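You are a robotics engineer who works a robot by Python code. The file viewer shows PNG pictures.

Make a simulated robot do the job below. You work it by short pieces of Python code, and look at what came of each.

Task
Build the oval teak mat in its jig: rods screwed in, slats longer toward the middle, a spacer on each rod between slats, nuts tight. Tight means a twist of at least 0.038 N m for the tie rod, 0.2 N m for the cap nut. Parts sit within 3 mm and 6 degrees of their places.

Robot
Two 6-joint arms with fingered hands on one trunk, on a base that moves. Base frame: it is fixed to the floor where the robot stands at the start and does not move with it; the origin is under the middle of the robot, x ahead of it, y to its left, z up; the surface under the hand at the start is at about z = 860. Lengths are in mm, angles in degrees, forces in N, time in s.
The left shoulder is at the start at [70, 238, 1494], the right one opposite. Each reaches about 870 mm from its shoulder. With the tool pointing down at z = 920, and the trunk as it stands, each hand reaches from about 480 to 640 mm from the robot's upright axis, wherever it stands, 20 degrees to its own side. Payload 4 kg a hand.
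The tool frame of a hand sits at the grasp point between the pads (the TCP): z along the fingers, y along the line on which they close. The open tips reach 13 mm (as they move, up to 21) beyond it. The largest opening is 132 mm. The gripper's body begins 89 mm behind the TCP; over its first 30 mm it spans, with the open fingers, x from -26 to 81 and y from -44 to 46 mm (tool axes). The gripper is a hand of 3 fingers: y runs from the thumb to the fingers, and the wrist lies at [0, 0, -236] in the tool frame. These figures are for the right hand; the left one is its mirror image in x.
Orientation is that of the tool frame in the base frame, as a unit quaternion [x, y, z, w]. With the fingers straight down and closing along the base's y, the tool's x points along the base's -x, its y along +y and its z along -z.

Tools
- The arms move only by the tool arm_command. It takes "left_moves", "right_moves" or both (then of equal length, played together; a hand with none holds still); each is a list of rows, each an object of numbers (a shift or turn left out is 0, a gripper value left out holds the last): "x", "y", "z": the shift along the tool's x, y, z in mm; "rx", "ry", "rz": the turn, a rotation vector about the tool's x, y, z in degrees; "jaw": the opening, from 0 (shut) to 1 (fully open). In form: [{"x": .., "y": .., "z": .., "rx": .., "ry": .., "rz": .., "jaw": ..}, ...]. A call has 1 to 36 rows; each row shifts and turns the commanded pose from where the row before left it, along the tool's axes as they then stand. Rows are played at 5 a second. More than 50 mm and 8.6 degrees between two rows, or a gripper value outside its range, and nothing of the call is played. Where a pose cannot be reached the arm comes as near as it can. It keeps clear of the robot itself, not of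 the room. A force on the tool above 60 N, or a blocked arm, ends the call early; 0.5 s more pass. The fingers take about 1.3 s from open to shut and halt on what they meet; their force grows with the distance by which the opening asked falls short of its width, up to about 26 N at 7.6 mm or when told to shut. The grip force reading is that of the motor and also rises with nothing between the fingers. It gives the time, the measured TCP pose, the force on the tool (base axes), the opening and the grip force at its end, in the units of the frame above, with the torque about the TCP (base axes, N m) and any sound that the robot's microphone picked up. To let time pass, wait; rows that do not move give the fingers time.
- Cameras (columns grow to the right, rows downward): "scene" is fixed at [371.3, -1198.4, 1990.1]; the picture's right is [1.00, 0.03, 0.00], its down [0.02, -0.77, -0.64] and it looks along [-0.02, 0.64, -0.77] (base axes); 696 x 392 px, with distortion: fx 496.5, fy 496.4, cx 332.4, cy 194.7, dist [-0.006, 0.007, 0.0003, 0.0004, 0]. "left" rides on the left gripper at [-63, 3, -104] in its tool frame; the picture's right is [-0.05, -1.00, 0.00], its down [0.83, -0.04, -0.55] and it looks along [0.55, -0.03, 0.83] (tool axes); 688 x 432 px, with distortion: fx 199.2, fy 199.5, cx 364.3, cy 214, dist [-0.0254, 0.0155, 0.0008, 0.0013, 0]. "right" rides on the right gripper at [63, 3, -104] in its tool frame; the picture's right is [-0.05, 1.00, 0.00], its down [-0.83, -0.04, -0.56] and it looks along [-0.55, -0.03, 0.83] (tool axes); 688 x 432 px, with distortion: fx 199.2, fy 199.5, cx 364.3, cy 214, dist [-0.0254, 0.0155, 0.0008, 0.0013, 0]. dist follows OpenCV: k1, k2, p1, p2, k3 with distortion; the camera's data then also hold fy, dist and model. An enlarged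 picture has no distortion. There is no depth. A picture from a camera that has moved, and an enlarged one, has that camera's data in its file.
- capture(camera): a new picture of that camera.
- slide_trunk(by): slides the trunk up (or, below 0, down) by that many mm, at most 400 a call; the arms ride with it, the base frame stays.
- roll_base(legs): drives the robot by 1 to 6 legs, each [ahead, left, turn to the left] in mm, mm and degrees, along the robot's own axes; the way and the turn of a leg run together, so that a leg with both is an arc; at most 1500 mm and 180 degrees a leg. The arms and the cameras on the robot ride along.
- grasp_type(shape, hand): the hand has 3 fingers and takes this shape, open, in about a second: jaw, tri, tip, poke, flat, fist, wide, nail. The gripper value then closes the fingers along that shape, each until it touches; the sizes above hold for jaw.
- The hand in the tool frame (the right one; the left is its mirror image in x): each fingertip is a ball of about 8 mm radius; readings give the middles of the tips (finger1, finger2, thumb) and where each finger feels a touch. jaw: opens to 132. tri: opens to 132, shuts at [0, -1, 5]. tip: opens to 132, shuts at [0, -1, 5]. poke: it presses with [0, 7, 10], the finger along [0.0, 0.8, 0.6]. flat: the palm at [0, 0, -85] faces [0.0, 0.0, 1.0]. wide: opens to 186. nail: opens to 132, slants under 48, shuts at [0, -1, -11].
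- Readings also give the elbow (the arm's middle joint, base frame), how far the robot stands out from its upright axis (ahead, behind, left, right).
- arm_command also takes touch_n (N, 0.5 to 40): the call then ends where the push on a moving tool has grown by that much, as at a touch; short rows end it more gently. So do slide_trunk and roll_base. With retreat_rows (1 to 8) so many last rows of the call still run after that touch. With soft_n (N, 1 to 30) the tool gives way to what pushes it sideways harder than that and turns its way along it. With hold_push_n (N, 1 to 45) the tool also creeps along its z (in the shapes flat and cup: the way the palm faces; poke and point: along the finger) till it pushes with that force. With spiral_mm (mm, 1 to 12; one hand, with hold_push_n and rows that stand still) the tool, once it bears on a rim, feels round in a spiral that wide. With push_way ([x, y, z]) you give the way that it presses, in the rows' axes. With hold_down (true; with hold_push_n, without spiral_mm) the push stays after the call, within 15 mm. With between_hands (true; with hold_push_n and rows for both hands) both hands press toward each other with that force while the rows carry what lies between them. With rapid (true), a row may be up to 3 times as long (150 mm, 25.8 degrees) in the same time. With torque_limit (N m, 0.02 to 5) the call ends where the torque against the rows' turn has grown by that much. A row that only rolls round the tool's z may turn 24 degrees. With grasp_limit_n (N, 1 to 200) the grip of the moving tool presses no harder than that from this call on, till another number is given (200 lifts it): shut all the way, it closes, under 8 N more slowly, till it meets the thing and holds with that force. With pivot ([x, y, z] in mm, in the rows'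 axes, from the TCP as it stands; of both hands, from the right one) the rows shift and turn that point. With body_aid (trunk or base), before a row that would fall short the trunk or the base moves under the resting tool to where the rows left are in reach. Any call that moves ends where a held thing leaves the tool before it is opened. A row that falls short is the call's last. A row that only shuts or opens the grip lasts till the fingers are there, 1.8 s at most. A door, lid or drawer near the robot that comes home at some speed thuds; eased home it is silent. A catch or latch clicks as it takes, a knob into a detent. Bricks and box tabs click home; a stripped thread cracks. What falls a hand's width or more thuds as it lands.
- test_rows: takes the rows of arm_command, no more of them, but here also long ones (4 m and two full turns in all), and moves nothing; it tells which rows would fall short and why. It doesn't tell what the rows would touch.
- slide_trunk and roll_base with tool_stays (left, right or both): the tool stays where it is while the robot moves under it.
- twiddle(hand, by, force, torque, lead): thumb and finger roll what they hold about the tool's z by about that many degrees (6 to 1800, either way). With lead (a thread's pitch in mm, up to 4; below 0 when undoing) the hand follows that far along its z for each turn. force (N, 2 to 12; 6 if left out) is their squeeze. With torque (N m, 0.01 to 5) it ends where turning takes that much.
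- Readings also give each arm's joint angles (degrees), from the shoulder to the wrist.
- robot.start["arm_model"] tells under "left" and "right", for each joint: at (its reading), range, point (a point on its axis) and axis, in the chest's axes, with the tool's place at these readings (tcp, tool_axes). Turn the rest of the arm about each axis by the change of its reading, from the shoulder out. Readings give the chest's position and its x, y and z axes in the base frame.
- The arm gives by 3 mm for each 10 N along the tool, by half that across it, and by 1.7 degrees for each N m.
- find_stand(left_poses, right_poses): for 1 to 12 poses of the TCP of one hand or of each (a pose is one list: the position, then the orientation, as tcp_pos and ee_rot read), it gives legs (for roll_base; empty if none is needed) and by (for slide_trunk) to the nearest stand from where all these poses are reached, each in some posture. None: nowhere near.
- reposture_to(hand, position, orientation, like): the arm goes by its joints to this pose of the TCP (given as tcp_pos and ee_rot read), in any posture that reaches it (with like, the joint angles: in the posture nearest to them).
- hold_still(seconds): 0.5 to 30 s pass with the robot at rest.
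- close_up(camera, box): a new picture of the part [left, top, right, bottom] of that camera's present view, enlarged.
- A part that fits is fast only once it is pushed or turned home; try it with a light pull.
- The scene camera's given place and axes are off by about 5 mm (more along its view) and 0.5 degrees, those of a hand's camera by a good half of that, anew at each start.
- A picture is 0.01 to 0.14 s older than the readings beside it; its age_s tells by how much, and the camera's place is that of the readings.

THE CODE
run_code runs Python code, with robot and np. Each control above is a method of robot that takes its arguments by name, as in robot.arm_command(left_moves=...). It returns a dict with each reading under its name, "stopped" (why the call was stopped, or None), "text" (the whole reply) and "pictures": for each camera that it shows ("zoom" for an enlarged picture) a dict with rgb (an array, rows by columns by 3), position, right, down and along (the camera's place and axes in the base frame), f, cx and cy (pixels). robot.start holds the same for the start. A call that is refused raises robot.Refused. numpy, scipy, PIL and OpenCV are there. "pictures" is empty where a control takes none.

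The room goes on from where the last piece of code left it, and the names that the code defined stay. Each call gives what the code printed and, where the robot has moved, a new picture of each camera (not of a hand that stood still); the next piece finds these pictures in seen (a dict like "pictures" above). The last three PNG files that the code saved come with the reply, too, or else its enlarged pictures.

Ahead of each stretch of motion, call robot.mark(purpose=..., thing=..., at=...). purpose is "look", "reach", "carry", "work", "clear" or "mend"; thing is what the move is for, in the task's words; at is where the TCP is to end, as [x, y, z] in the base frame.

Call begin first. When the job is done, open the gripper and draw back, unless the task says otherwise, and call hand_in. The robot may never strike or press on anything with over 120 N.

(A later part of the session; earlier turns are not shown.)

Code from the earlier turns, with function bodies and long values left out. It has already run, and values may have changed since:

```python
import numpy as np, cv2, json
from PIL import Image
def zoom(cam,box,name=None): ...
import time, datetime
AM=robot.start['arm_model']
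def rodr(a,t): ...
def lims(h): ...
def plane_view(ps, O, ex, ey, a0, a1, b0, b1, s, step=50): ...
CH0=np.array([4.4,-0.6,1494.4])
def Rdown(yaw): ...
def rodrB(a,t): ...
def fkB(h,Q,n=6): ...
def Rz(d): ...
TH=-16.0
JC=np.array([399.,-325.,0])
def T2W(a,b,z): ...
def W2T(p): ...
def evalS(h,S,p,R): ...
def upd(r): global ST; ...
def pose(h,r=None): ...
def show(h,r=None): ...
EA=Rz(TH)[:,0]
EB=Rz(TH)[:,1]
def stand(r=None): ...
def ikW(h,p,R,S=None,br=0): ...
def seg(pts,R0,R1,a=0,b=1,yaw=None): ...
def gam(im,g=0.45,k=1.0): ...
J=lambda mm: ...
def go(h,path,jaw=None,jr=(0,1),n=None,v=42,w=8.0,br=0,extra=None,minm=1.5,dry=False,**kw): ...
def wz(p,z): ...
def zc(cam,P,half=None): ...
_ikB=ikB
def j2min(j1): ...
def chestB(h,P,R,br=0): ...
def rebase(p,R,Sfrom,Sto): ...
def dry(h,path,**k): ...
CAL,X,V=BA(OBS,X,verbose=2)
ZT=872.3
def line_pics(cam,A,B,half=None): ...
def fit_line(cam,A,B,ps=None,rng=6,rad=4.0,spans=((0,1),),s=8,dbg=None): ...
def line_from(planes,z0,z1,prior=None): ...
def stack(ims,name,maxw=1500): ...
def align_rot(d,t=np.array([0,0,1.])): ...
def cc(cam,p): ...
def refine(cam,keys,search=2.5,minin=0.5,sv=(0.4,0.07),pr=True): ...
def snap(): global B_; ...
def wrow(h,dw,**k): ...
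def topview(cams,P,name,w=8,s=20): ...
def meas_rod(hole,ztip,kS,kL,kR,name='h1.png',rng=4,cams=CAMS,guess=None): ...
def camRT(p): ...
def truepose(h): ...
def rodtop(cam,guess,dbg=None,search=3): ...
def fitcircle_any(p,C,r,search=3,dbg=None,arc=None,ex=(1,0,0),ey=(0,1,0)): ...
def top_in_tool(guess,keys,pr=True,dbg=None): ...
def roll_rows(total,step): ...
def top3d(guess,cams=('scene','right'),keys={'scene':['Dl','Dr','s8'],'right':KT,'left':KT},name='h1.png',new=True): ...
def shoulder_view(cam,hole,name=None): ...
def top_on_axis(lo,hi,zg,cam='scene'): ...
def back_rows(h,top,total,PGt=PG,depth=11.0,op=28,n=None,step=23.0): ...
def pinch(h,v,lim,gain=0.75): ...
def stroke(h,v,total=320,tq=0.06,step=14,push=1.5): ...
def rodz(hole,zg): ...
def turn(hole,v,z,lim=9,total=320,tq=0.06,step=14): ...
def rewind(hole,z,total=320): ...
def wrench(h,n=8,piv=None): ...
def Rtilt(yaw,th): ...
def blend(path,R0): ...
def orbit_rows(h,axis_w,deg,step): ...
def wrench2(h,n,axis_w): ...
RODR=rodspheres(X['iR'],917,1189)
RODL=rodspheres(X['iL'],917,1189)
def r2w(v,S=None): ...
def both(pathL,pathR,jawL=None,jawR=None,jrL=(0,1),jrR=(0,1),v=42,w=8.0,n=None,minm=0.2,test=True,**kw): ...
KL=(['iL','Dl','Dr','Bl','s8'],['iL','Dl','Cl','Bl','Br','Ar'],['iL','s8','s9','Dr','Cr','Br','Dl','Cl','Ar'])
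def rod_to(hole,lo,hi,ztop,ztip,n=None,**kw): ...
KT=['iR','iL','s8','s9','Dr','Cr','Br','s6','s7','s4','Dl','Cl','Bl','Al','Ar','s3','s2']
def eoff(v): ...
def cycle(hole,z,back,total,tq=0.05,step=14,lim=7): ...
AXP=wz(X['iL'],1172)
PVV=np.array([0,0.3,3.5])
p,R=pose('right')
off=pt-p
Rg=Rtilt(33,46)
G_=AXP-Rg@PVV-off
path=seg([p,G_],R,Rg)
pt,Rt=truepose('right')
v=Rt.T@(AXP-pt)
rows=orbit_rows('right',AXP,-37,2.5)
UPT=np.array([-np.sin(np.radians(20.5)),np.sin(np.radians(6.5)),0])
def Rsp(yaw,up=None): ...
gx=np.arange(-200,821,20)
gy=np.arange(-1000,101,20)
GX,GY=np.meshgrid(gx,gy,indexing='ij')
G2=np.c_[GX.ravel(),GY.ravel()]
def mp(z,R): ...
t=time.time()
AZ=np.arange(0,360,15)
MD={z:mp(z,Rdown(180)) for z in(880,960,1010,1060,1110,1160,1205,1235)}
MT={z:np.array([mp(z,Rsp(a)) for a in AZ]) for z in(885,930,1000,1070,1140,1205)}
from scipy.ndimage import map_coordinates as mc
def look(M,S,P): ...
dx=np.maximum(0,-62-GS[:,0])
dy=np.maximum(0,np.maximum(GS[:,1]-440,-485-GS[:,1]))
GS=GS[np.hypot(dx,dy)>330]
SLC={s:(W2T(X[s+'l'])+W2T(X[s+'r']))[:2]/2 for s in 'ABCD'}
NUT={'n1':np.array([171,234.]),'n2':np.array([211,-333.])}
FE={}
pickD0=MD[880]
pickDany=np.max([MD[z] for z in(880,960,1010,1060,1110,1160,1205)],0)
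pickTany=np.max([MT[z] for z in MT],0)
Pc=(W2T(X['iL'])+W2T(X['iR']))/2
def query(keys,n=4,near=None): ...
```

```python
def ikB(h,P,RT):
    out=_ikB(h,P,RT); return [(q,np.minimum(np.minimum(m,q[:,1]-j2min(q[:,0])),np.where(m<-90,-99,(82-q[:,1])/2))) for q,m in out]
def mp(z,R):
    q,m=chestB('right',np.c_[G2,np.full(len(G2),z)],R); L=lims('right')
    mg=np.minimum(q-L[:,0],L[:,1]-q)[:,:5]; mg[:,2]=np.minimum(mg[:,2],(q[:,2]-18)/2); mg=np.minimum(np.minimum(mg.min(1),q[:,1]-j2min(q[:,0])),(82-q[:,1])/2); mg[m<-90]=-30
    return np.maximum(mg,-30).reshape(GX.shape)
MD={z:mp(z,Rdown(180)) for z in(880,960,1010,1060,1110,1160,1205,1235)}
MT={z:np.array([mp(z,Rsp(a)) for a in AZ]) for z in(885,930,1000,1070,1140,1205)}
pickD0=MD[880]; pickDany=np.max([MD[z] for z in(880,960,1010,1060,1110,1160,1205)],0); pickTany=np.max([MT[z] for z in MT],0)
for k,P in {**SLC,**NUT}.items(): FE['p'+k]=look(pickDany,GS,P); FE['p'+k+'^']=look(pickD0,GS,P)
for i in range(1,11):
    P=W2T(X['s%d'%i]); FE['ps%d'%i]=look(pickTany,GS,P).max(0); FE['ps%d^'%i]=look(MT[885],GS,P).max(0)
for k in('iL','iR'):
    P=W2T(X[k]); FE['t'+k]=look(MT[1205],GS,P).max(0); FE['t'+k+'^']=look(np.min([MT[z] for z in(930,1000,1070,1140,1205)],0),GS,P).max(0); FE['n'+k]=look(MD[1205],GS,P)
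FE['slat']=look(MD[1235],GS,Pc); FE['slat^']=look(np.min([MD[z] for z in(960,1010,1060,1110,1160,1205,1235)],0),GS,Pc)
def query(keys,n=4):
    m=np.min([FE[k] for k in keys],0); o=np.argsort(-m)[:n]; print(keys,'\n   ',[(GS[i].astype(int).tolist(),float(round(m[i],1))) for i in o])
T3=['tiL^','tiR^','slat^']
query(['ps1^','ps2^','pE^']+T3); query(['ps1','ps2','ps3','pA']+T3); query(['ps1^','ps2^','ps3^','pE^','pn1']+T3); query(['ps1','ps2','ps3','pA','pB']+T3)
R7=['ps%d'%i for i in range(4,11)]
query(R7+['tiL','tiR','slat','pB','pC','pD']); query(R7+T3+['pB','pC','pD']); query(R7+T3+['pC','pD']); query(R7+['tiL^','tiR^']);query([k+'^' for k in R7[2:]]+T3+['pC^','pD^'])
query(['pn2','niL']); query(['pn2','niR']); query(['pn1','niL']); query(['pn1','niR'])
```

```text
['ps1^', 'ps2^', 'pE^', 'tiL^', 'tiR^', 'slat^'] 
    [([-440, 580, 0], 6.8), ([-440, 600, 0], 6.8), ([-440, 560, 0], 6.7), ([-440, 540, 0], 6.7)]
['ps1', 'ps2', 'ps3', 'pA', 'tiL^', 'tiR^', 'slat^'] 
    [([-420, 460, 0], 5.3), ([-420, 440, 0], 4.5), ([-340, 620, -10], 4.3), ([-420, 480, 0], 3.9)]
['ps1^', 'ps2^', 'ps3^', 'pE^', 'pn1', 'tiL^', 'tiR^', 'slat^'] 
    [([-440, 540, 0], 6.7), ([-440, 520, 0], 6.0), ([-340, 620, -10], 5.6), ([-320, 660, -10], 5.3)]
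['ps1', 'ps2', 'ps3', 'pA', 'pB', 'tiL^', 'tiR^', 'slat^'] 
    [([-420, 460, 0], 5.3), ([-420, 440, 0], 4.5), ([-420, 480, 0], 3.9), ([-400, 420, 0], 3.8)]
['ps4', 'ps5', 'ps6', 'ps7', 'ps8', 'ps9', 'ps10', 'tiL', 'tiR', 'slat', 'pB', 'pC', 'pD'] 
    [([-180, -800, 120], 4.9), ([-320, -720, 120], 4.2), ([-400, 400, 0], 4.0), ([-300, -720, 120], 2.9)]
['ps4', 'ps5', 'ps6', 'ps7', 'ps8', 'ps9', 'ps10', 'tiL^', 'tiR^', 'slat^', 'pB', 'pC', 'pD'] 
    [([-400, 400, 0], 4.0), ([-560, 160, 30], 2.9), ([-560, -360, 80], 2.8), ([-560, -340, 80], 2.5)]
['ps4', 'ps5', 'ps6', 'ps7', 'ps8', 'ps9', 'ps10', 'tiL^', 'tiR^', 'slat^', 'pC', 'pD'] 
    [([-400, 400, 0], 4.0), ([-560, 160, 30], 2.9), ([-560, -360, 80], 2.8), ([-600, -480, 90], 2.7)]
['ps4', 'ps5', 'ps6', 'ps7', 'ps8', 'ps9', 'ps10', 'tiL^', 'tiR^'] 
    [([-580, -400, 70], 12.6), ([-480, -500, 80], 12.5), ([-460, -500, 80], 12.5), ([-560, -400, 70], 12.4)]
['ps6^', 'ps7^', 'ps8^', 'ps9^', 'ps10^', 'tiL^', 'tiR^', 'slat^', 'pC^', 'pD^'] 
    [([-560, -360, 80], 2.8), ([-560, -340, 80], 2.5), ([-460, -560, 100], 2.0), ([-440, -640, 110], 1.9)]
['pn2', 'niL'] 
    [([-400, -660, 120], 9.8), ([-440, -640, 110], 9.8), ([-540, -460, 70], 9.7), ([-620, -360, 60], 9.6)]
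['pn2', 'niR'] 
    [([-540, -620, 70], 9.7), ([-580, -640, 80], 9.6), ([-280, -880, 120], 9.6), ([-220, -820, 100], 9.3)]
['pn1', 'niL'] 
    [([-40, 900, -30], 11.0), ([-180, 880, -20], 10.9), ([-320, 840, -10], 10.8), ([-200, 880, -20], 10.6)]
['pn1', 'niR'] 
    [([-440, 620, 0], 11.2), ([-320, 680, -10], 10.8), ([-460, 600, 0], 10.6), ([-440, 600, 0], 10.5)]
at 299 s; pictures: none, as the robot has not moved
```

```python
def handpts(h):
    s=1 if h=='right' else -1
    return np.array([[0,0,2,12],[12,36,-15,14],[-12,36,-15,14],[0,-36,-15,12],[12,48,-42,14],[-12,48,-42,14],[0,-48,-42,14],[12,40,-70,13],[-12,40,-70,13],[0,-40,-70,13],
       [0,21,-110,27],[0,-21,-110,27],[s*67,3,-108,19],[s*45,0,-108,13],[-s*34,0,-107,13],[0,0,-145,32],[0,0,-175,32],[0,0,-200,32]],float)
def armspheres(h,T,RT,PP,held=None):
    hp=handpts(h); hp=hp if held is None else np.vstack([hp,held])
    C=T[:,None]+np.einsum('nij,kj->nki',RT,hp[:,:3]); r=hp[:,3]
    W=PP[:,4]; fa=PP[:,3]-W; fa/=np.linalg.norm(fa,axis=1,keepdims=True); ax=np.cross(fa,RT[:,:,2]); ax/=np.linalg.norm(ax,axis=1,keepdims=True)+1e-9
    C2=np.stack([W+18*ax,W-18*ax,W+60*fa,W+110*fa,W+160*fa,W+215*fa,(PP[:,3]+PP[:,2])/2,PP[:,2],PP[:,2]*0.67+PP[:,1]*0.33,PP[:,2]*0.33+PP[:,1]*0.67],1)
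    return np.concatenate([C,C2],1),np.r_[r,[38,38,44,36,36,44,50,58,50,50]]
def rodclear(C,r,rods=('iL','iR'),ztop=1190):
    d=[]
    for k in rods:
        dz=np.maximum(0,C[...,2]-ztop); d.append(np.sqrt(((C[...,:2]-X[k][:2])**2).sum(-1)+dz**2)-r-4)
    return np.min(d,0)
def fkWS(h,Q,S):
    m=AM[h]; R,t,PP,AX=fkB(h,Q); T=R@np.array(m['tcp'])+t; RT=R@np.array(m['tool_axes']).T; Rb=rodrB([0,0,1],np.radians(S[:,2])); o=S[:,[0,1,3]]
    return np.einsum('nij,nj->ni',Rb,T+CH0)+o,Rb@RT,np.einsum('nij,nkj->nki',Rb,PP+CH0)+o[:,None]
def SW(g,dz=0): 
    g=np.atleast_2d(g); return np.c_[(np.c_[g[:,:2],np.zeros(len(g))]@Rz(TH).T+JC)[:,:2],g[:,2]+TH,np.zeros(len(g))+dz]
def score(S,p,R,rods=('iL','iR'),skip=0,need=15):
    q,m=evalS('right',S,p,R)[0]; C,r=armspheres('right',*fkWS('right',q,S)); cl=rodclear(C,r,rods)[:,skip:].min(1)
    return np.minimum(m,(cl-need)/2+5),q,cl
DZS=(0,-60,-120,-180,-240,-300)
def slat_dir(s):
    if s=='E': return EB
    d=X[s+'l']-X[s+'r']; return d/np.linalg.norm(d)
def slat_grasp(s,side,off):   # side=+1: camera toward +b
    c=T2W(*SLC[s],0); d=slat_dir(s)*side; return wz(c-d*off,ZT+40-10+4.7),Rdown(np.degrees(np.arctan2(d[1],d[0])))
HC=(X['iL']+X['iR'])/2; HD=(X['iL']-X['iR']); HD/=np.linalg.norm(HD)
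def slat_place(level,side,off,z=None):
    d=HD*side; return wz(HC-d*off,z or 916.7+52*level-10+4.7),Rdown(np.degrees(np.arctan2(d[1],d[0])))
def ev_slat(G,s,level,off):
    out=[]
    for side in(1,-1):
        pk=np.array([score(SW(G,dz),*slat_grasp(s,side,off))[0] for dz in DZS]); zf=slat_place(level,side,off)[0][2]
        pl=np.min([score(SW(G),*slat_place(level,side,off,z),need=0)[0] for z in np.linspace(1232,zf,4)],0)
        out.append((np.minimum(pk.max(0),pl),pk,pl))
    return out
def ev_spacer(G,k,yaws=range(0,360,20)):
    return np.array([[score(SW(G,dz),wz(X[k],885),Rsp(y))[0] for y in yaws] for dz in DZS[::1]])
def ev_rod(G,k,zs=(1205,1100,1000,930),yaws=range(0,360,20)):
    o='iL' if k=='iR' else 'iR'
    return np.min([[score(SW(G),wz(X[k],z),Rsp(y),rods=(o,))[0] for y in yaws] for z in zs],0)
m=np.min([FE[k] for k in ['ps1','ps2','ps3','pA','tiL^','tiR^','slat']],0); G=GS[m>1.5]; print(len(G))
t=time.time(); eA=ev_slat(G,'A',1,12); sA=np.maximum(eA[0][0],eA[1][0])
es={k:ev_spacer(G,k) for k in('s1','s2','s3')}; er={k:ev_rod(G,k) for k in('iL','iR')}; print(time.time()-t)
tot=np.min([sA]+[e.max((0,1)) for e in es.values()]+[e.max(0) for e in er.values()],0)
for i in np.argsort(-tot)[:8]:
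    print(G[i],round(tot[i],1),'A',[(e[1][:,i].round(0).tolist(),e[2][i].round(1)) for e in eA],'\n    sp',[e.max(1)[:,i].round(0).tolist() for e in es.values()],'rods',[(e[:,i].max().round(1),20*e[:,i].argmax()) for e in er.values()])
```

```text
9
6.586123704910278
[-420.  440.    0.] 3.8 A [([-99.0, -99.0, -99.0, -0.0, 4.0, 3.0], np.float64(6.1)), ([-99.0, -99.0, -99.0, 1.0, 0.0, -0.0], np.float64(-6.3))] 
    sp [[2.0, 6.0, 7.0, 6.0, 5.0, 5.0], [6.0, 11.0, 9.0, 10.0, 9.0, 6.0], [14.0, 18.0, 19.0, 18.0, 17.0, 9.0]] rods [(np.float64(8.8), np.int64(120)), (np.float64(5.0), np.int64(60))]
[-420.  480.    0.] 3.6 A [([-99.0, -99.0, -99.0, -99.0, 4.0, 8.0], np.float64(3.6)), ([-99.0, -99.0, -99.0, -99.0, 4.0, 3.0], np.float64(-4.4))] 
    sp [[4.0, 8.0, 7.0, 10.0, 9.0, 5.0], [9.0, 12.0, 14.0, 14.0, 11.0, 7.0], [15.0, 19.0, 20.0, 22.0, 19.0, 11.0]] rods [(np.float64(8.6), np.int64(100)), (np.float64(4.7), np.int64(60))]
[-420.  460.    0.] 3.6 A [([-99.0, -99.0, -99.0, -99.0, 7.0, 7.0], np.float64(5.3)), ([-99.0, -99.0, -99.0, 1.0, 2.0, 2.0], np.float64(-4.8))] 
    sp [[3.0, 7.0, 8.0, 8.0, 7.0, 5.0], [7.0, 12.0, 12.0, 12.0, 10.0, 5.0], [14.0, 20.0, 19.0, 19.0, 19.0, 10.0]] rods [(np.float64(3.6), np.int64(120)), (np.float64(5.0), np.int64(60))]
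[-320.  660.  -10.] 3.5 A [([-99.0, -99.0, -99.0, -99.0, -99.0, 1.0], np.float64(6.1)), ([-99.0, -99.0, -99.0, -99.0, 4.0, 8.0], np.float64(5.1))] 
    sp [[12.0, 12.0, 14.0, 12.0, 9.0, 2.0], [17.0, 20.0, 21.0, 20.0, 13.0, 4.0], [17.0, 24.0, 29.0, 30.0, 22.0, 15.0]] rods [(np.float64(3.5), np.int64(60)), (np.float64(5.1), np.int64(60))]
[-340.  620.  -10.] 2.3 A [([-99.0, -99.0, -99.0, -99.0, -99.0, 2.0], np.float64(5.8)), ([-99.0, -99.0, -99.0, -99.0, 4.0, 8.0], np.float64(1.4))] 
    sp [[8.0, 10.0, 9.0, 9.0, 7.0, 2.0], [14.0, 15.0, 15.0, 16.0, 11.0, 4.0], [16.0, 22.0, 27.0, 29.0, 20.0, 12.0]] rods [(np.float64(3.3), np.int64(80)), (np.float64(5.6), np.int64(60))]
[-420.  500.    0.] 2.2 A [([-99.0, -99.0, -99.0, -99.0, -1.0, 6.0], np.float64(2.2)), ([-99.0, -99.0, -99.0, -99.0, 5.0, 5.0], np.float64(-6.6))] 
    sp [[5.0, 9.0, 9.0, 10.0, 10.0, 6.0], [11.0, 13.0, 16.0, 16.0, 13.0, 7.0], [14.0, 21.0, 23.0, 25.0, 20.0, 12.0]] rods [(np.float64(6.1), np.int64(100)), (np.float64(2.8), np.int64(60))]
[-400.  420.    0.] 1.5 A [([-99.0, -99.0, 2.0, -1.0, -2.0, -3.0], np.float64(2.4)), ([-99.0, -99.0, -1.0, -2.0, -2.0, -2.0], np.float64(-6.3))] 
    sp [[2.0, 2.0, 3.0, 2.0, 4.0, 2.0], [5.0, 7.0, 8.0, 8.0, 6.0, 1.0], [15.0, 15.0, 15.0, 17.0, 15.0, 7.0]] rods [(np.float64(3.9), np.int64(120)), (np.float64(5.0), np.int64(60))]
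[-400.  400.    0.] -3.2 A [([-99.0, -99.0, -3.0, -4.0, -6.0, -6.0], np.float64(6.1)), ([-99.0, -99.0, -3.0, -3.0, -4.0, -4.0], np.float64(-5.4))] 
    sp [[-1.0, 1.0, 2.0, -0.0, 3.0, 2.0], [4.0, 5.0, 7.0, 7.0, 6.0, 2.0], [13.0, 12.0, 13.0, 13.0, 15.0, 7.0]] rods [(np.float64(3.0), np.int64(140)), (np.float64(2.6), np.int64(60))]
at 299 s; pictures: none, as the robot has not moved
```

```python
rng_=np.random.default_rng(0)
Gc=np.c_[rng_.uniform(-460,-100,60000),rng_.uniform(430,800,60000),rng_.uniform(-32,8,60000)]
dx=np.maximum(0,-62-Gc[:,0]); dy=np.maximum(0,Gc[:,1]-440); Gc=Gc[np.hypot(dx,dy)>345]
m=np.min([look(MD[1235],Gc,Pc),look(pickDany,Gc,SLC['A']+[0,6]),look(MT[885],Gc,W2T(X['s1'])).max(0),look(MD[960],Gc,Pc)],0)
G=Gc[np.argsort(-m)[:250]]; print(np.sort(m)[::-1][[0,249]])
DZS=(0,-200,-260,-320); eA=ev_slat(G,'A',1,12); sA=np.maximum(eA[0][0],eA[1][0])
DZS=(0,); es={k:ev_spacer(G,k) for k in('s1','s2','s3')}; er={k:ev_rod(G,k,yaws=range(0,200,15)) for k in('iL','iR')}
tot=np.min([sA]+[e.max((0,1)) for e in es.values()]+[e.max(0) for e in er.values()],0)
for i in np.argsort(-tot)[:8]:
    print(G[i].round(1),round(tot[i],1),'A',[(e[1][:,i].round(0).tolist(),float(e[2][i].round(1))) for e in eA],'\n    sp',[e.max(1)[:,i].round(0).tolist() for e in es.values()],'rods',[(float(e[:,i].max().round(1)),int(15*e[:,i].argmax())) for e in er.values()])
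```

```text
[ 5.21719043 -2.83351943]
[-397.9  530.8   -3.5] 5.0 A [([-99.0, -99.0, 2.0, 6.0], 5.9), ([-99.0, -4.0, 7.0, 8.0], -5.1)] 
    sp [[7.0], [10.0], [15.0]] rods [(9.8, 90), (5.0, 60)]
[-397.9  526.    -3.6] 5.0 A [([-99.0, -99.0, 3.0, 7.0], 6.1), ([-99.0, -2.0, 7.0, 8.0], -4.6)] 
    sp [[6.0], [9.0], [15.0]] rods [(7.4, 90), (5.0, 60)]
[-398.   523.9   -4.3] 5.0 A [([-99.0, -99.0, 1.0, 6.0], 5.9), ([-99.0, -99.0, 6.0, 7.0], -5.6)] 
    sp [[5.0], [9.0], [14.0]] rods [(5.9, 105), (5.0, 60)]
[-403.4  528.2   -2.8] 4.9 A [([-99.0, -99.0, -0.0, 5.0], 5.7), ([-99.0, -99.0, 6.0, 8.0], -4.6)] 
    sp [[5.0], [10.0], [14.0]] rods [(9.7, 90), (5.1, 45)]
[-404.5  512.9   -2.6] 4.7 A [([-99.0, -99.0, 4.0, 7.0], 5.7), ([-99.0, -0.0, 6.0, 6.0], -6.4)] 
    sp [[5.0], [9.0], [15.0]] rods [(4.7, 90), (5.0, 60)]
[-422.   494.5   -0.3] 4.6 A [([-99.0, -99.0, 1.0, 6.0], 4.6), ([-99.0, -99.0, 5.0, 5.0], -6.8)] 
    sp [[5.0], [10.0], [14.0]] rods [(6.3, 105), (5.0, 60)]
[-422.1  489.4   -0.2] 4.6 A [([-99.0, -99.0, 3.0, 6.0], 4.6), ([-99.0, -99.0, 5.0, 4.0], -6.1)] 
    sp [[5.0], [10.0], [14.0]] rods [(7.7, 105), (5.0, 60)]
[-401.1  520.1   -2.7] 4.6 A [([-99.0, -99.0, 5.0, 8.0], 4.6), ([-99.0, 1.0, 7.0, 7.0], -5.9)] 
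    sp [[7.0], [9.0], [15.0]] rods [(8.2, 90), (5.0, 45)]
at 299 s; pictures: none, as the robot has not moved
```

```python
snap(); pr=cc('right',zoom('right',[140,0,688,344])); ps_=cc('scene',B_['scene'])
ims=[]
for th_ in(20,30,40):
    ey=-(np.sin(np.radians(th_))*EA+np.cos(np.radians(th_))*np.array([0,0,1.]))
    ims.append(np.hstack([plane_view([p_],T2W(290,0,925),-EB,ey,-470,520,-520,30,0.7,100) for p_ in(pr,ps_)]))
stack(ims,'h1.png')
```

```text
at 299 s; pictures: h1.png
```

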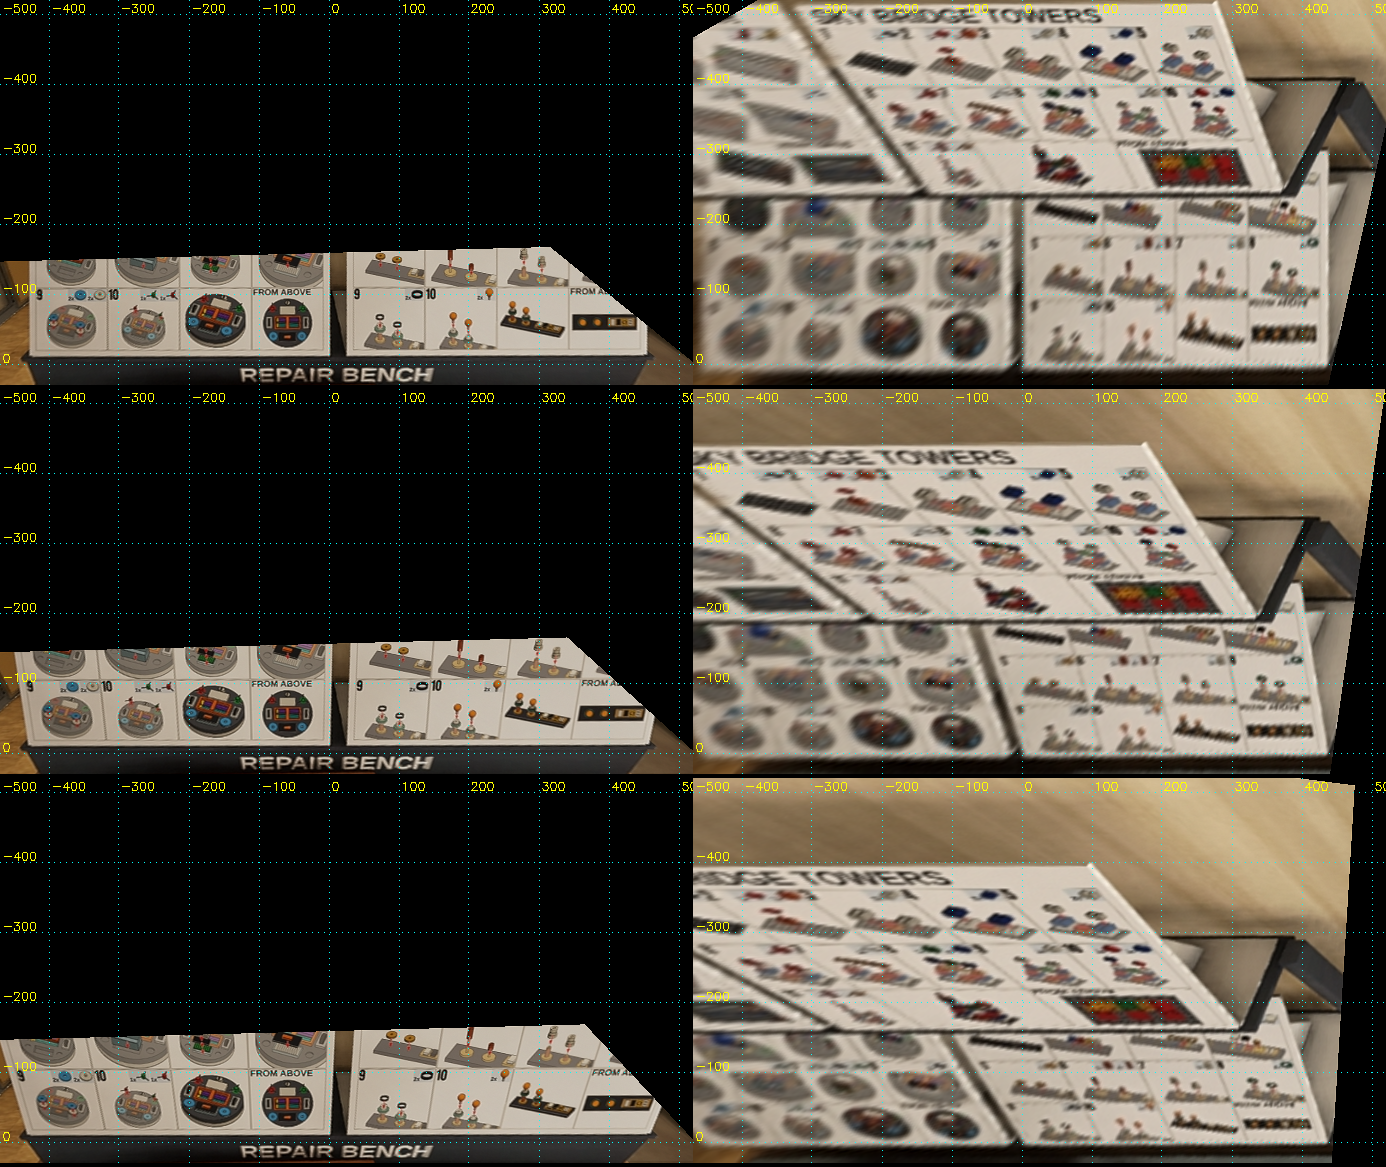

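```python
refine('right',KT); refine('left',KL[1])
pr=[zc('right',T2W(290,b,905),60) for b in(130,40,-50,-140)]; pl=[zc('left',T2W(290,b,905),60) for b in(130,60,0,-50,-140)]
ims=[]
for a0 in(284,290,296):
    ims.append(np.hstack([gam(plane_view(p_,T2W(a0,0,0),-EB,[0,0,-1.],-150,150,-980,-850,2.4,20),0.6) for p_ in(pr,pl)]))
stack(ims,'h1.png')
```

```text
right [('iL', [0.3, -0.4]), ('s8', [-0.2, 0.9]), ('s9', [-0.2, 1.0]), ('Dr', [-0.6, 0.9]), ('Cr', [-0.6, 1.0]), ('Br', [-0.8, 0.7]), ('s6', [-0.8, 0.8]), ('s7', [-0.6, 0.9]), ('s4', [-0.9, 0.5]), ('Cl', [-0.6, 0.6]), ('Bl', [-0.8, 0.2]), ('Al', [-1.0, -0.5]), ('Ar', [-1.1, 0.4]), ('s3', [-0.9, -0.5]), ('s2', [-0.8, -1.1])] -> [ 0.52 -0.06 -1.35  0.03 -0.06 -0.01] res 6.0
left [('iL', [-0.8, -1.2]), ('Bl', [-1.6, -0.2]), ('Ar', [-1.9, -0.2])] -> [-0.17  0.23 -1.05 -0.08 -0.04  0.19] res 2.9
at 299 s; pictures: h1.png
```

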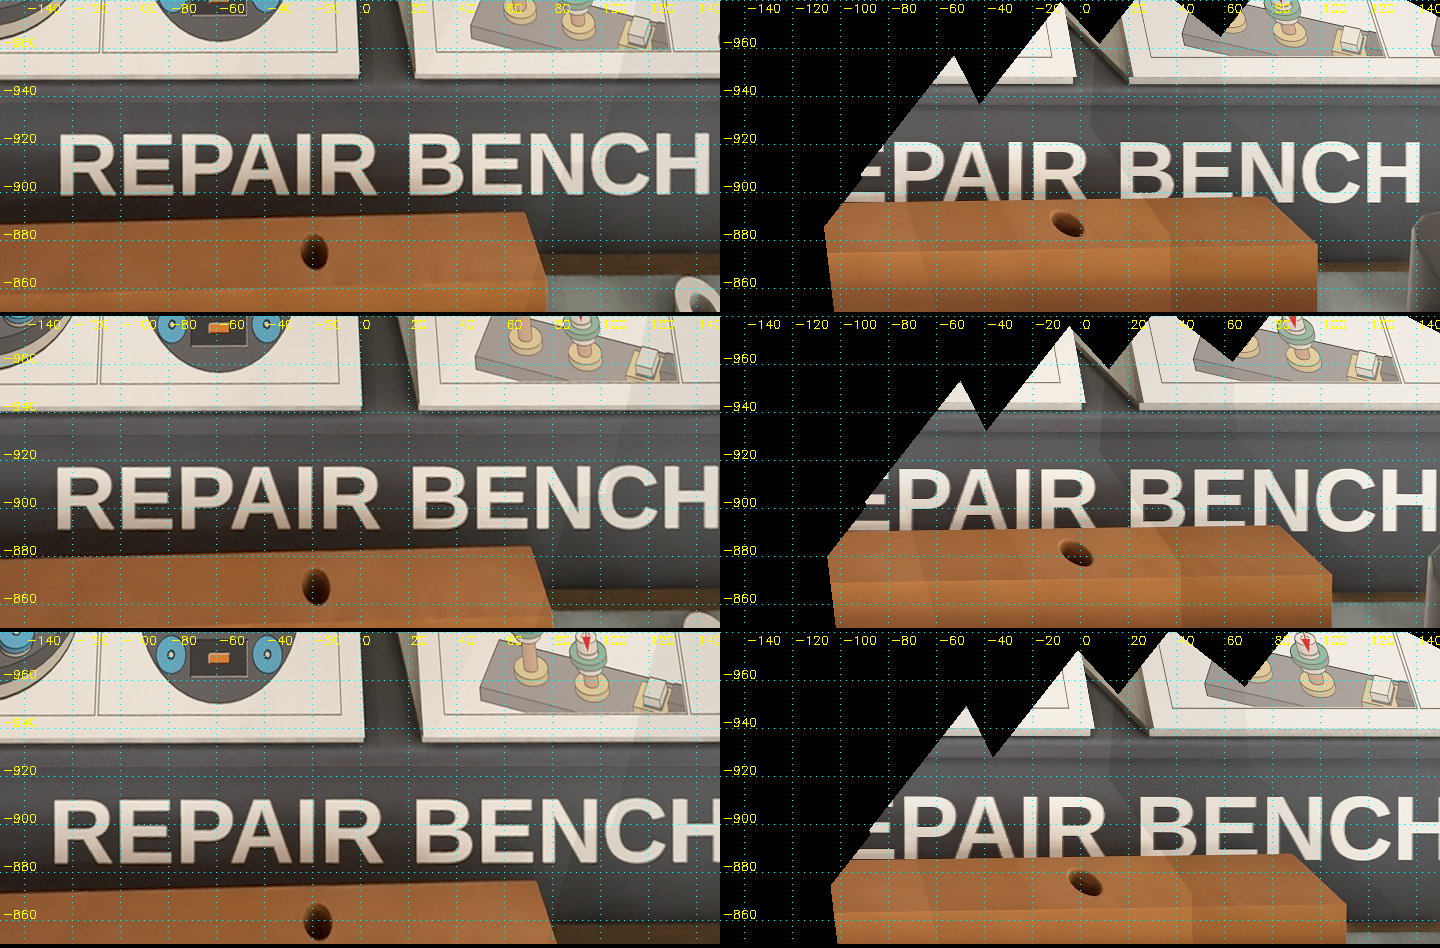

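```python
def slat_R(d,side,phi):
    """tool x along side*d; the wrist leans toward the bench front (-a) by phi"""
    x=d*side; return rodr(d,np.radians(-phi))@Rdown(np.degrees(np.arctan2(x[1],x[0])))
print(slat_R(EB,1,18)[:,2]@EA)
BALL=np.array([0,0,4.5])
def slat_grasp(s,side,off=0,phi=0,depth=None):
    depth=depth or 10+abs(phi)/6; d=slat_dir(s); R=slat_R(d,side,phi); return wz(T2W(*SLC[s],0)-d*side*off,ZT+40-depth)-R@BALL,R
def slat_place(zbot,side,off=0,phi=0,depth=None):
    depth=depth or 10+abs(phi)/6; R=slat_R(HD,side,phi); return wz(HC-HD*side*off,zbot+40-depth)-R@BALL,R
def ev_slat(G,s,level,off,phi,sides=(1,-1)):
    out=[]
    for side in sides:
        pk=np.array([score(SW(G,dz),*slat_grasp(s,side,off,phi))[0] for dz in DZS])
        pl=np.min([score(SW(G),*slat_place(z,side,off,phi),need=0)[0] for z in np.linspace(1197,916.7+52*level-40,4)],0)
        out.append((np.minimum(pk.max(0),pl),pk,pl))
    return out
G=np.array([[a,b,ps] for a in range(-500,-299,20) for b in range(400,721,20) for ps in range(-15,21,5)],float)
dx=np.maximum(0,-62-G[:,0]); dy=np.maximum(0,G[:,1]-440); G=G[np.hypot(dx,dy)>330]
DZS=(0,-100,-180,-260); eA=ev_slat(G,'A',1,0,18,(1,)); keep=eA[0][0]>5; G=G[keep]; eA=[(e[0][keep],e[1][:,keep],e[2][keep]) for e in eA]; print(len(G))
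DZS=(0,); es={k:ev_spacer(G,k) for k in('s1','s2','s3')}; er={k:ev_rod(G,k,yaws=range(0,200,15)) for k in('iL','iR')}
tot=np.min([eA[0][0]]+[e.max((0,1)) for e in es.values()]+[e.max(0) for e in er.values()],0)
for i in np.argsort(-tot)[:8]:
    print(G[i].round(1),round(tot[i],1),'A',[(e[1][:,i].round(0).tolist(),float(e[2][i].round(1))) for e in eA],'sp',[(e.max(1)[:,i].round(0).tolist(),int(20*e[0,:,i].argmax())) for e in es.values()],'rods',[(float(e[:,i].max().round(1)),int(15*e[:,i].argmax())) for e in er.values()])
```

```text
0.3090169943749474
63
[-340.  660.  -15.] 5.5 A [([-99.0, -99.0, 7.0, 14.0], 5.5)] sp [([7.0], 200), ([12.0], 180), ([8.0], 120)] rods [(11.8, 90), (8.7, 90)]
[-360.  620.  -15.] 3.4 A [([-99.0, -99.0, 7.0, 14.0], 8.2)] sp [([3.0], 180), ([10.0], 180), ([6.0], 120)] rods [(14.3, 105), (13.4, 90)]
[-360.  640.  -15.] 2.6 A [([-99.0, -99.0, 2.0, 11.0], 8.9)] sp [([6.0], 180), ([9.0], 160), ([3.0], 120)] rods [(12.9, 105), (10.4, 90)]
[-360.  600.  -15.] 1.2 A [([-99.0, -99.0, 11.0, 17.0], 7.8)] sp [([1.0], 180), ([8.0], 180), ([8.0], 120)] rods [(13.0, 105), (13.3, 90)]
[-380.  580.  -15.] 0.6 A [([-99.0, -99.0, 7.0, 14.0], 10.7)] sp [([2.0], 180), ([5.0], 180), ([1.0], 140)] rods [(14.5, 135), (16.3, 90)]
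[-380.  560.  -15.] 0.6 A [([-99.0, -99.0, 10.0, 16.0], 10.7)] sp [([1.0], 180), ([6.0], 180), ([4.0], 140)] rods [(16.3, 135), (16.1, 90)]
[-400.  520.  -10.] -0.6 A [([-99.0, 1.0, 14.0, 17.0], 5.3)] sp [([-1.0], 180), ([6.0], 180), ([8.0], 140)] rods [(13.3, 135), (12.3, 90)]
[-380.  540.  -15.] -0.8 A [([-99.0, -99.0, 12.0, 18.0], 10.7)] sp [([-1.0], 180), ([4.0], 180), ([6.0], 140)] rods [(15.8, 150), (14.3, 105)]
at 299 s; pictures: none, as the robot has not moved
```

```python
import inspect
print(stand())
show('right'); show('left')
```

```text
[134.7 339.8 -61.4   1.4]
right t 298.6 stop: None p [ 414.5 -261.  1175.1] T [  -2.7   65.8 1175.1] z [ 0.713 -0.097 -0.694] x [ 0.688 -0.091  0.72 ] 
   F [0.6, 2.9, 1.2] M [-0.1, 0.03, 0.07] open 1.2 grip 20.1 tips [[11.6, 5.7, 4.8], [-11.9, 7.2, 5.0], [0.7, -8.8, 2.8]] q [30.6, -8.6, 0.0, 84.0, 27.1, -83.7, 43.2]
    {'left_mean force': [0.07, 0.19, -0.4], 'right_mean force': [0.59, 1.5, 0.56], 'right_touch': [[7.6, 2.9, 2.3], [-8.0, 3.8, 12.5], [1.4, -3.2, 4.8]]}
left t 298.6 stop: None p [ 418.2 -264.4 1059.3] T [   1.8   63.5 1059.3] z [-0.389 -0.92  -0.053] x [ 0.023  0.047 -0.999] 
   F [-1.0, -0.8, 0.7] M [0.01, 0.0, -0.02] open 19.6 grip 0.1 tips [[-12.3, 18.1, -10.6], [12.4, 17.9, -11.1], [0.1, -18.6, -12.1]] q [27.3, -9.3, 0.0, 38.6, 100.2, -47.0, -30.2]
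    {'left_mean force': [0.07, 0.19, -0.4], 'right_mean force': [0.59, 1.5, 0.56], 'right_touch': [[7.6, 2.9, 2.3], [-8.0, 3.8, 12.5], [1.4, -3.2, 4.8]]}
at 299 s; pictures: none, as the robot has not moved
```

```python
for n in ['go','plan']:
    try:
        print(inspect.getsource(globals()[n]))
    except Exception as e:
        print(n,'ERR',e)
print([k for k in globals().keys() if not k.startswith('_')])
print({k:np.round(W2T(v),1).tolist() for k,v in X.items()})
print(SLC); print(NUT); print(KT); print(RODR, RODL)
```

```text
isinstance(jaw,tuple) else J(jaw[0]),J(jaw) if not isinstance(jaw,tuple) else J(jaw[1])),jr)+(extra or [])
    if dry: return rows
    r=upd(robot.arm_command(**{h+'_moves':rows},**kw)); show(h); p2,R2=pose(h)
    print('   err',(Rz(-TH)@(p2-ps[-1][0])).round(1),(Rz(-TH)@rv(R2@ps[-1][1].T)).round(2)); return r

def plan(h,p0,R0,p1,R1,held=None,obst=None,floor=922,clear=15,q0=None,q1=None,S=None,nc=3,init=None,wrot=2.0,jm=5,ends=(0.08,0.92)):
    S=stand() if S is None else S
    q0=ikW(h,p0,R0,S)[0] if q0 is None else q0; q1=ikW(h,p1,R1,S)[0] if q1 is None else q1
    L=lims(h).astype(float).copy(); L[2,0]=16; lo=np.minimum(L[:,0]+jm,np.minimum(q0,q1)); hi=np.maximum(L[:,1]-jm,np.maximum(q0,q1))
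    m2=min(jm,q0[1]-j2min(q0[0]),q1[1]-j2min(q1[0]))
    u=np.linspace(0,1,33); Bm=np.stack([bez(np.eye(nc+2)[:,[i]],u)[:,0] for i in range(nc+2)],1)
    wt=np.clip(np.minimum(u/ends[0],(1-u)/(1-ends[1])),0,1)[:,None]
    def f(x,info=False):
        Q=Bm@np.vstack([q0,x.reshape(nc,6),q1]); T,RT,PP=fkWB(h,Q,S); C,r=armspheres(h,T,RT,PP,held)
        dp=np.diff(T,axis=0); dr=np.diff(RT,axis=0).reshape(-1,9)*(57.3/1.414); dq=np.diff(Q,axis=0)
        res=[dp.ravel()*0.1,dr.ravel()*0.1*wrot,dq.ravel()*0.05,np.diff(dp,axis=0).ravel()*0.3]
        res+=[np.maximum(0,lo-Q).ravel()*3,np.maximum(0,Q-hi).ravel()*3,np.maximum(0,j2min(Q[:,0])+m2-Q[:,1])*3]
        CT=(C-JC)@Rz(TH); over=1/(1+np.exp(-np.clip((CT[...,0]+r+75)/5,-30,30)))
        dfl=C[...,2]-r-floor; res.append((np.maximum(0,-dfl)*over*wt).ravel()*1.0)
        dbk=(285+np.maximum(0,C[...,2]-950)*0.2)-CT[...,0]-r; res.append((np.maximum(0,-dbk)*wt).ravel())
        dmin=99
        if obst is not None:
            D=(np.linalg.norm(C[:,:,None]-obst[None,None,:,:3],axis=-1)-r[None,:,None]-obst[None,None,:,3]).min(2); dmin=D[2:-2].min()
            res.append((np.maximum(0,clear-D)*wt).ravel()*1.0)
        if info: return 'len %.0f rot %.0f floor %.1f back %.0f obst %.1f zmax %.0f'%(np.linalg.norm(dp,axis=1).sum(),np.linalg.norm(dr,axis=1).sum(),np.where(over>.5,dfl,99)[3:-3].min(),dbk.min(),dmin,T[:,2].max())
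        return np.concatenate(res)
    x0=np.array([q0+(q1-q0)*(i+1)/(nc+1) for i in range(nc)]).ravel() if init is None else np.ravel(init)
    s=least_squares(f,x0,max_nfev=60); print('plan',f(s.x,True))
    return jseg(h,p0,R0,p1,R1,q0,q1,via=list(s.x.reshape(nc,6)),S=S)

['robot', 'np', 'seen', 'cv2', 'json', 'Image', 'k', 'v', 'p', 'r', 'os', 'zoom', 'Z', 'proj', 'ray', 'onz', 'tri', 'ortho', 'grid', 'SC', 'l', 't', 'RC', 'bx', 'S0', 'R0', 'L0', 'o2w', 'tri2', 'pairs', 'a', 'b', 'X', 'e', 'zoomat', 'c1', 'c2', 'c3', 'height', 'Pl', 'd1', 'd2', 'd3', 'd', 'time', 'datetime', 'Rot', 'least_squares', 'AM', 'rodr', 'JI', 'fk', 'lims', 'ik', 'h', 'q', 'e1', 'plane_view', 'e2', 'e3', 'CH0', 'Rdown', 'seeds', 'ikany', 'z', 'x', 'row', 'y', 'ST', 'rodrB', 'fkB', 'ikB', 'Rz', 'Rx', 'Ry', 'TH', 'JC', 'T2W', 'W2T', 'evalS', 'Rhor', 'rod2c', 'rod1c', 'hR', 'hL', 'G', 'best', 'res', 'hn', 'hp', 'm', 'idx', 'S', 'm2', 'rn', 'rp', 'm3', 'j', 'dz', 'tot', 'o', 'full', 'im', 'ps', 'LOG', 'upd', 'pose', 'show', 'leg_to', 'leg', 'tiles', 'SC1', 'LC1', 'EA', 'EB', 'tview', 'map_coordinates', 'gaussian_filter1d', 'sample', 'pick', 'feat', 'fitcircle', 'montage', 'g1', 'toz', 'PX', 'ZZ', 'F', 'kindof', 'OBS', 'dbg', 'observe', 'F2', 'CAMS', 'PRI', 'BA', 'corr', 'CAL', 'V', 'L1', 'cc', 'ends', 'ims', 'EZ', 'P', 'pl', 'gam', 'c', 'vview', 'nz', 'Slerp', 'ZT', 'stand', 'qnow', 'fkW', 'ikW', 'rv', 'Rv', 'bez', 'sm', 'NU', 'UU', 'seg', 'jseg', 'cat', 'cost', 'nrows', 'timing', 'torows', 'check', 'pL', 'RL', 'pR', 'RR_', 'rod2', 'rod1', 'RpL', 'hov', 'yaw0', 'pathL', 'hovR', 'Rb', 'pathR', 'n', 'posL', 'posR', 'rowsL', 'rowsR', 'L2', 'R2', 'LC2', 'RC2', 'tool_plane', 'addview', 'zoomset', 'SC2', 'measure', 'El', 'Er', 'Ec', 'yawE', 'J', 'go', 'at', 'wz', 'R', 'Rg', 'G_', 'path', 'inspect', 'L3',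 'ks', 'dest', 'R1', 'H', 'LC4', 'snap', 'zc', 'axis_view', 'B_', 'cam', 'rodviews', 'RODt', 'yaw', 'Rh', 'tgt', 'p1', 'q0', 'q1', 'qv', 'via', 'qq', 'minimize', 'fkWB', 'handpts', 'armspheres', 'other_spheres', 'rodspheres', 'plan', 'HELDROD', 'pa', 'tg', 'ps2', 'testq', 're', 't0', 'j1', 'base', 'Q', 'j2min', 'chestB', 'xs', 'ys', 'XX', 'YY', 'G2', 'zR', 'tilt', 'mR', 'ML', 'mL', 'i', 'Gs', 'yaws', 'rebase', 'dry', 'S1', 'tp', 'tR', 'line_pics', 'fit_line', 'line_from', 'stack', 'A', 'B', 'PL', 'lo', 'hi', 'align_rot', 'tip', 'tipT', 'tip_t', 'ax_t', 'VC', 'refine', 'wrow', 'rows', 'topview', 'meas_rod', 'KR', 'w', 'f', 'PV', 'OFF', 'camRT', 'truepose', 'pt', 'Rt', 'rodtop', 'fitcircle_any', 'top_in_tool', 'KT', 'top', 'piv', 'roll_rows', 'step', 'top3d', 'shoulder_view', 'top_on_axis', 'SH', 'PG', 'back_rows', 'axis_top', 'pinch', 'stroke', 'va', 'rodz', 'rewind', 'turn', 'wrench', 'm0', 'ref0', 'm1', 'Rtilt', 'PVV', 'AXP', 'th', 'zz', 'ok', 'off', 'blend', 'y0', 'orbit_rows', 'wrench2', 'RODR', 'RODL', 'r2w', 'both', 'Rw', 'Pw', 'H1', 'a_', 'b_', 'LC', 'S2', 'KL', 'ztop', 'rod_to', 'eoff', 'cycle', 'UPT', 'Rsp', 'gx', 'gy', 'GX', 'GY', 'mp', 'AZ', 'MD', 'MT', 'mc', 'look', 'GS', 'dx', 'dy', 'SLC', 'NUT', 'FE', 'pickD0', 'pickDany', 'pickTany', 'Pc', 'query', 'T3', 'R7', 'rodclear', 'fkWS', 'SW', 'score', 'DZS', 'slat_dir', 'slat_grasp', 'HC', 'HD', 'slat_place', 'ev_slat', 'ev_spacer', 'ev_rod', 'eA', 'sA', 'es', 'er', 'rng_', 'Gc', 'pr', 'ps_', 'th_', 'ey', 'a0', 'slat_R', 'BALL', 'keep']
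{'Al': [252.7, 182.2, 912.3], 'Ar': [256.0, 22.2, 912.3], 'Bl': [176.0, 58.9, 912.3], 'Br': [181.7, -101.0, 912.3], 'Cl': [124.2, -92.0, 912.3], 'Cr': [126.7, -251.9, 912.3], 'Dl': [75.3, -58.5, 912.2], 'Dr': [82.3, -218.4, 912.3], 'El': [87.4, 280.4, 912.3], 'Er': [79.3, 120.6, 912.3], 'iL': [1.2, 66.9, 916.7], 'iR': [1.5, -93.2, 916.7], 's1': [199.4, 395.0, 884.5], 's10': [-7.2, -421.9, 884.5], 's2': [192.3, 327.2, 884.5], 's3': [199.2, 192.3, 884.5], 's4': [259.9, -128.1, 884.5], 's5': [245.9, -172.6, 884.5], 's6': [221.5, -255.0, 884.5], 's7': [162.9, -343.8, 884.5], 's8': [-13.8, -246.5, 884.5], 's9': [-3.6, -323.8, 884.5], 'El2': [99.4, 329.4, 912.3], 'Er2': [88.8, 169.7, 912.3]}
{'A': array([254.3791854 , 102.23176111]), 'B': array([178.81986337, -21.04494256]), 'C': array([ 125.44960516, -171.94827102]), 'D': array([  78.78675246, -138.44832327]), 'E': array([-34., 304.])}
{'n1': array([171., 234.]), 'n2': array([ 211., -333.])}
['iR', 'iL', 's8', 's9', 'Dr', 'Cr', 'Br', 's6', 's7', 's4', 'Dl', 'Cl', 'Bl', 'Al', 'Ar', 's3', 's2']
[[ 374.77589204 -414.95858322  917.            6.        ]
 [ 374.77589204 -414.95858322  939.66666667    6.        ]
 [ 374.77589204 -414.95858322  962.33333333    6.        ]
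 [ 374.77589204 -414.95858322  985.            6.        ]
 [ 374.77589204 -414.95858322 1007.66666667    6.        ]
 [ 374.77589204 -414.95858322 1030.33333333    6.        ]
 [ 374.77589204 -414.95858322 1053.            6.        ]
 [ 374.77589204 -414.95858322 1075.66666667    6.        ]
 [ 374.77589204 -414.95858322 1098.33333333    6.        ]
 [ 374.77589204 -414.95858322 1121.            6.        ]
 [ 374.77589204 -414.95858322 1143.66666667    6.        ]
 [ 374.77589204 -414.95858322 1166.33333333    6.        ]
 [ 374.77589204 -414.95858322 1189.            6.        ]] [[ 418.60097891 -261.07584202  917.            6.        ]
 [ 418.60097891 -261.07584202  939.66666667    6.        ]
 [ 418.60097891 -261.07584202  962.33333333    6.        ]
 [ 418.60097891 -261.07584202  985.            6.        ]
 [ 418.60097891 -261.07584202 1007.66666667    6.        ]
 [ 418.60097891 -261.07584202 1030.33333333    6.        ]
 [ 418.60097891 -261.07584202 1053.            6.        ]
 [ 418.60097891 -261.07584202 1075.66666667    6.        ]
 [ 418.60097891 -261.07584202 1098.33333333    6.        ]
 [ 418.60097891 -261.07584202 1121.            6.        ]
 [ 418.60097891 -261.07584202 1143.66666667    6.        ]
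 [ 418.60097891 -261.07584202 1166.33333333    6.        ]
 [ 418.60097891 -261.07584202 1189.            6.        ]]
at 299 s; pictures: none, as the robot has not moved
```

```python
from PIL import Image
B_=snap()
print(type(B_), B_.keys() if hasattr(B_,'keys') else '')
r=robot.capture(camera='scene')
Image.fromarray(r['pictures']['scene']['rgb']).resize((1392,784),Image.LANCZOS).save('sc.png')
r=robot.capture(camera='right')
Image.fromarray(r['pictures']['right']['rgb']).resize((1376,864),Image.LANCZOS).save('rc.png')
```

```text
<class 'dict'> dict_keys(['scene', 'left', 'right'])
at 299 s; pictures: sc.png, rc.png
```

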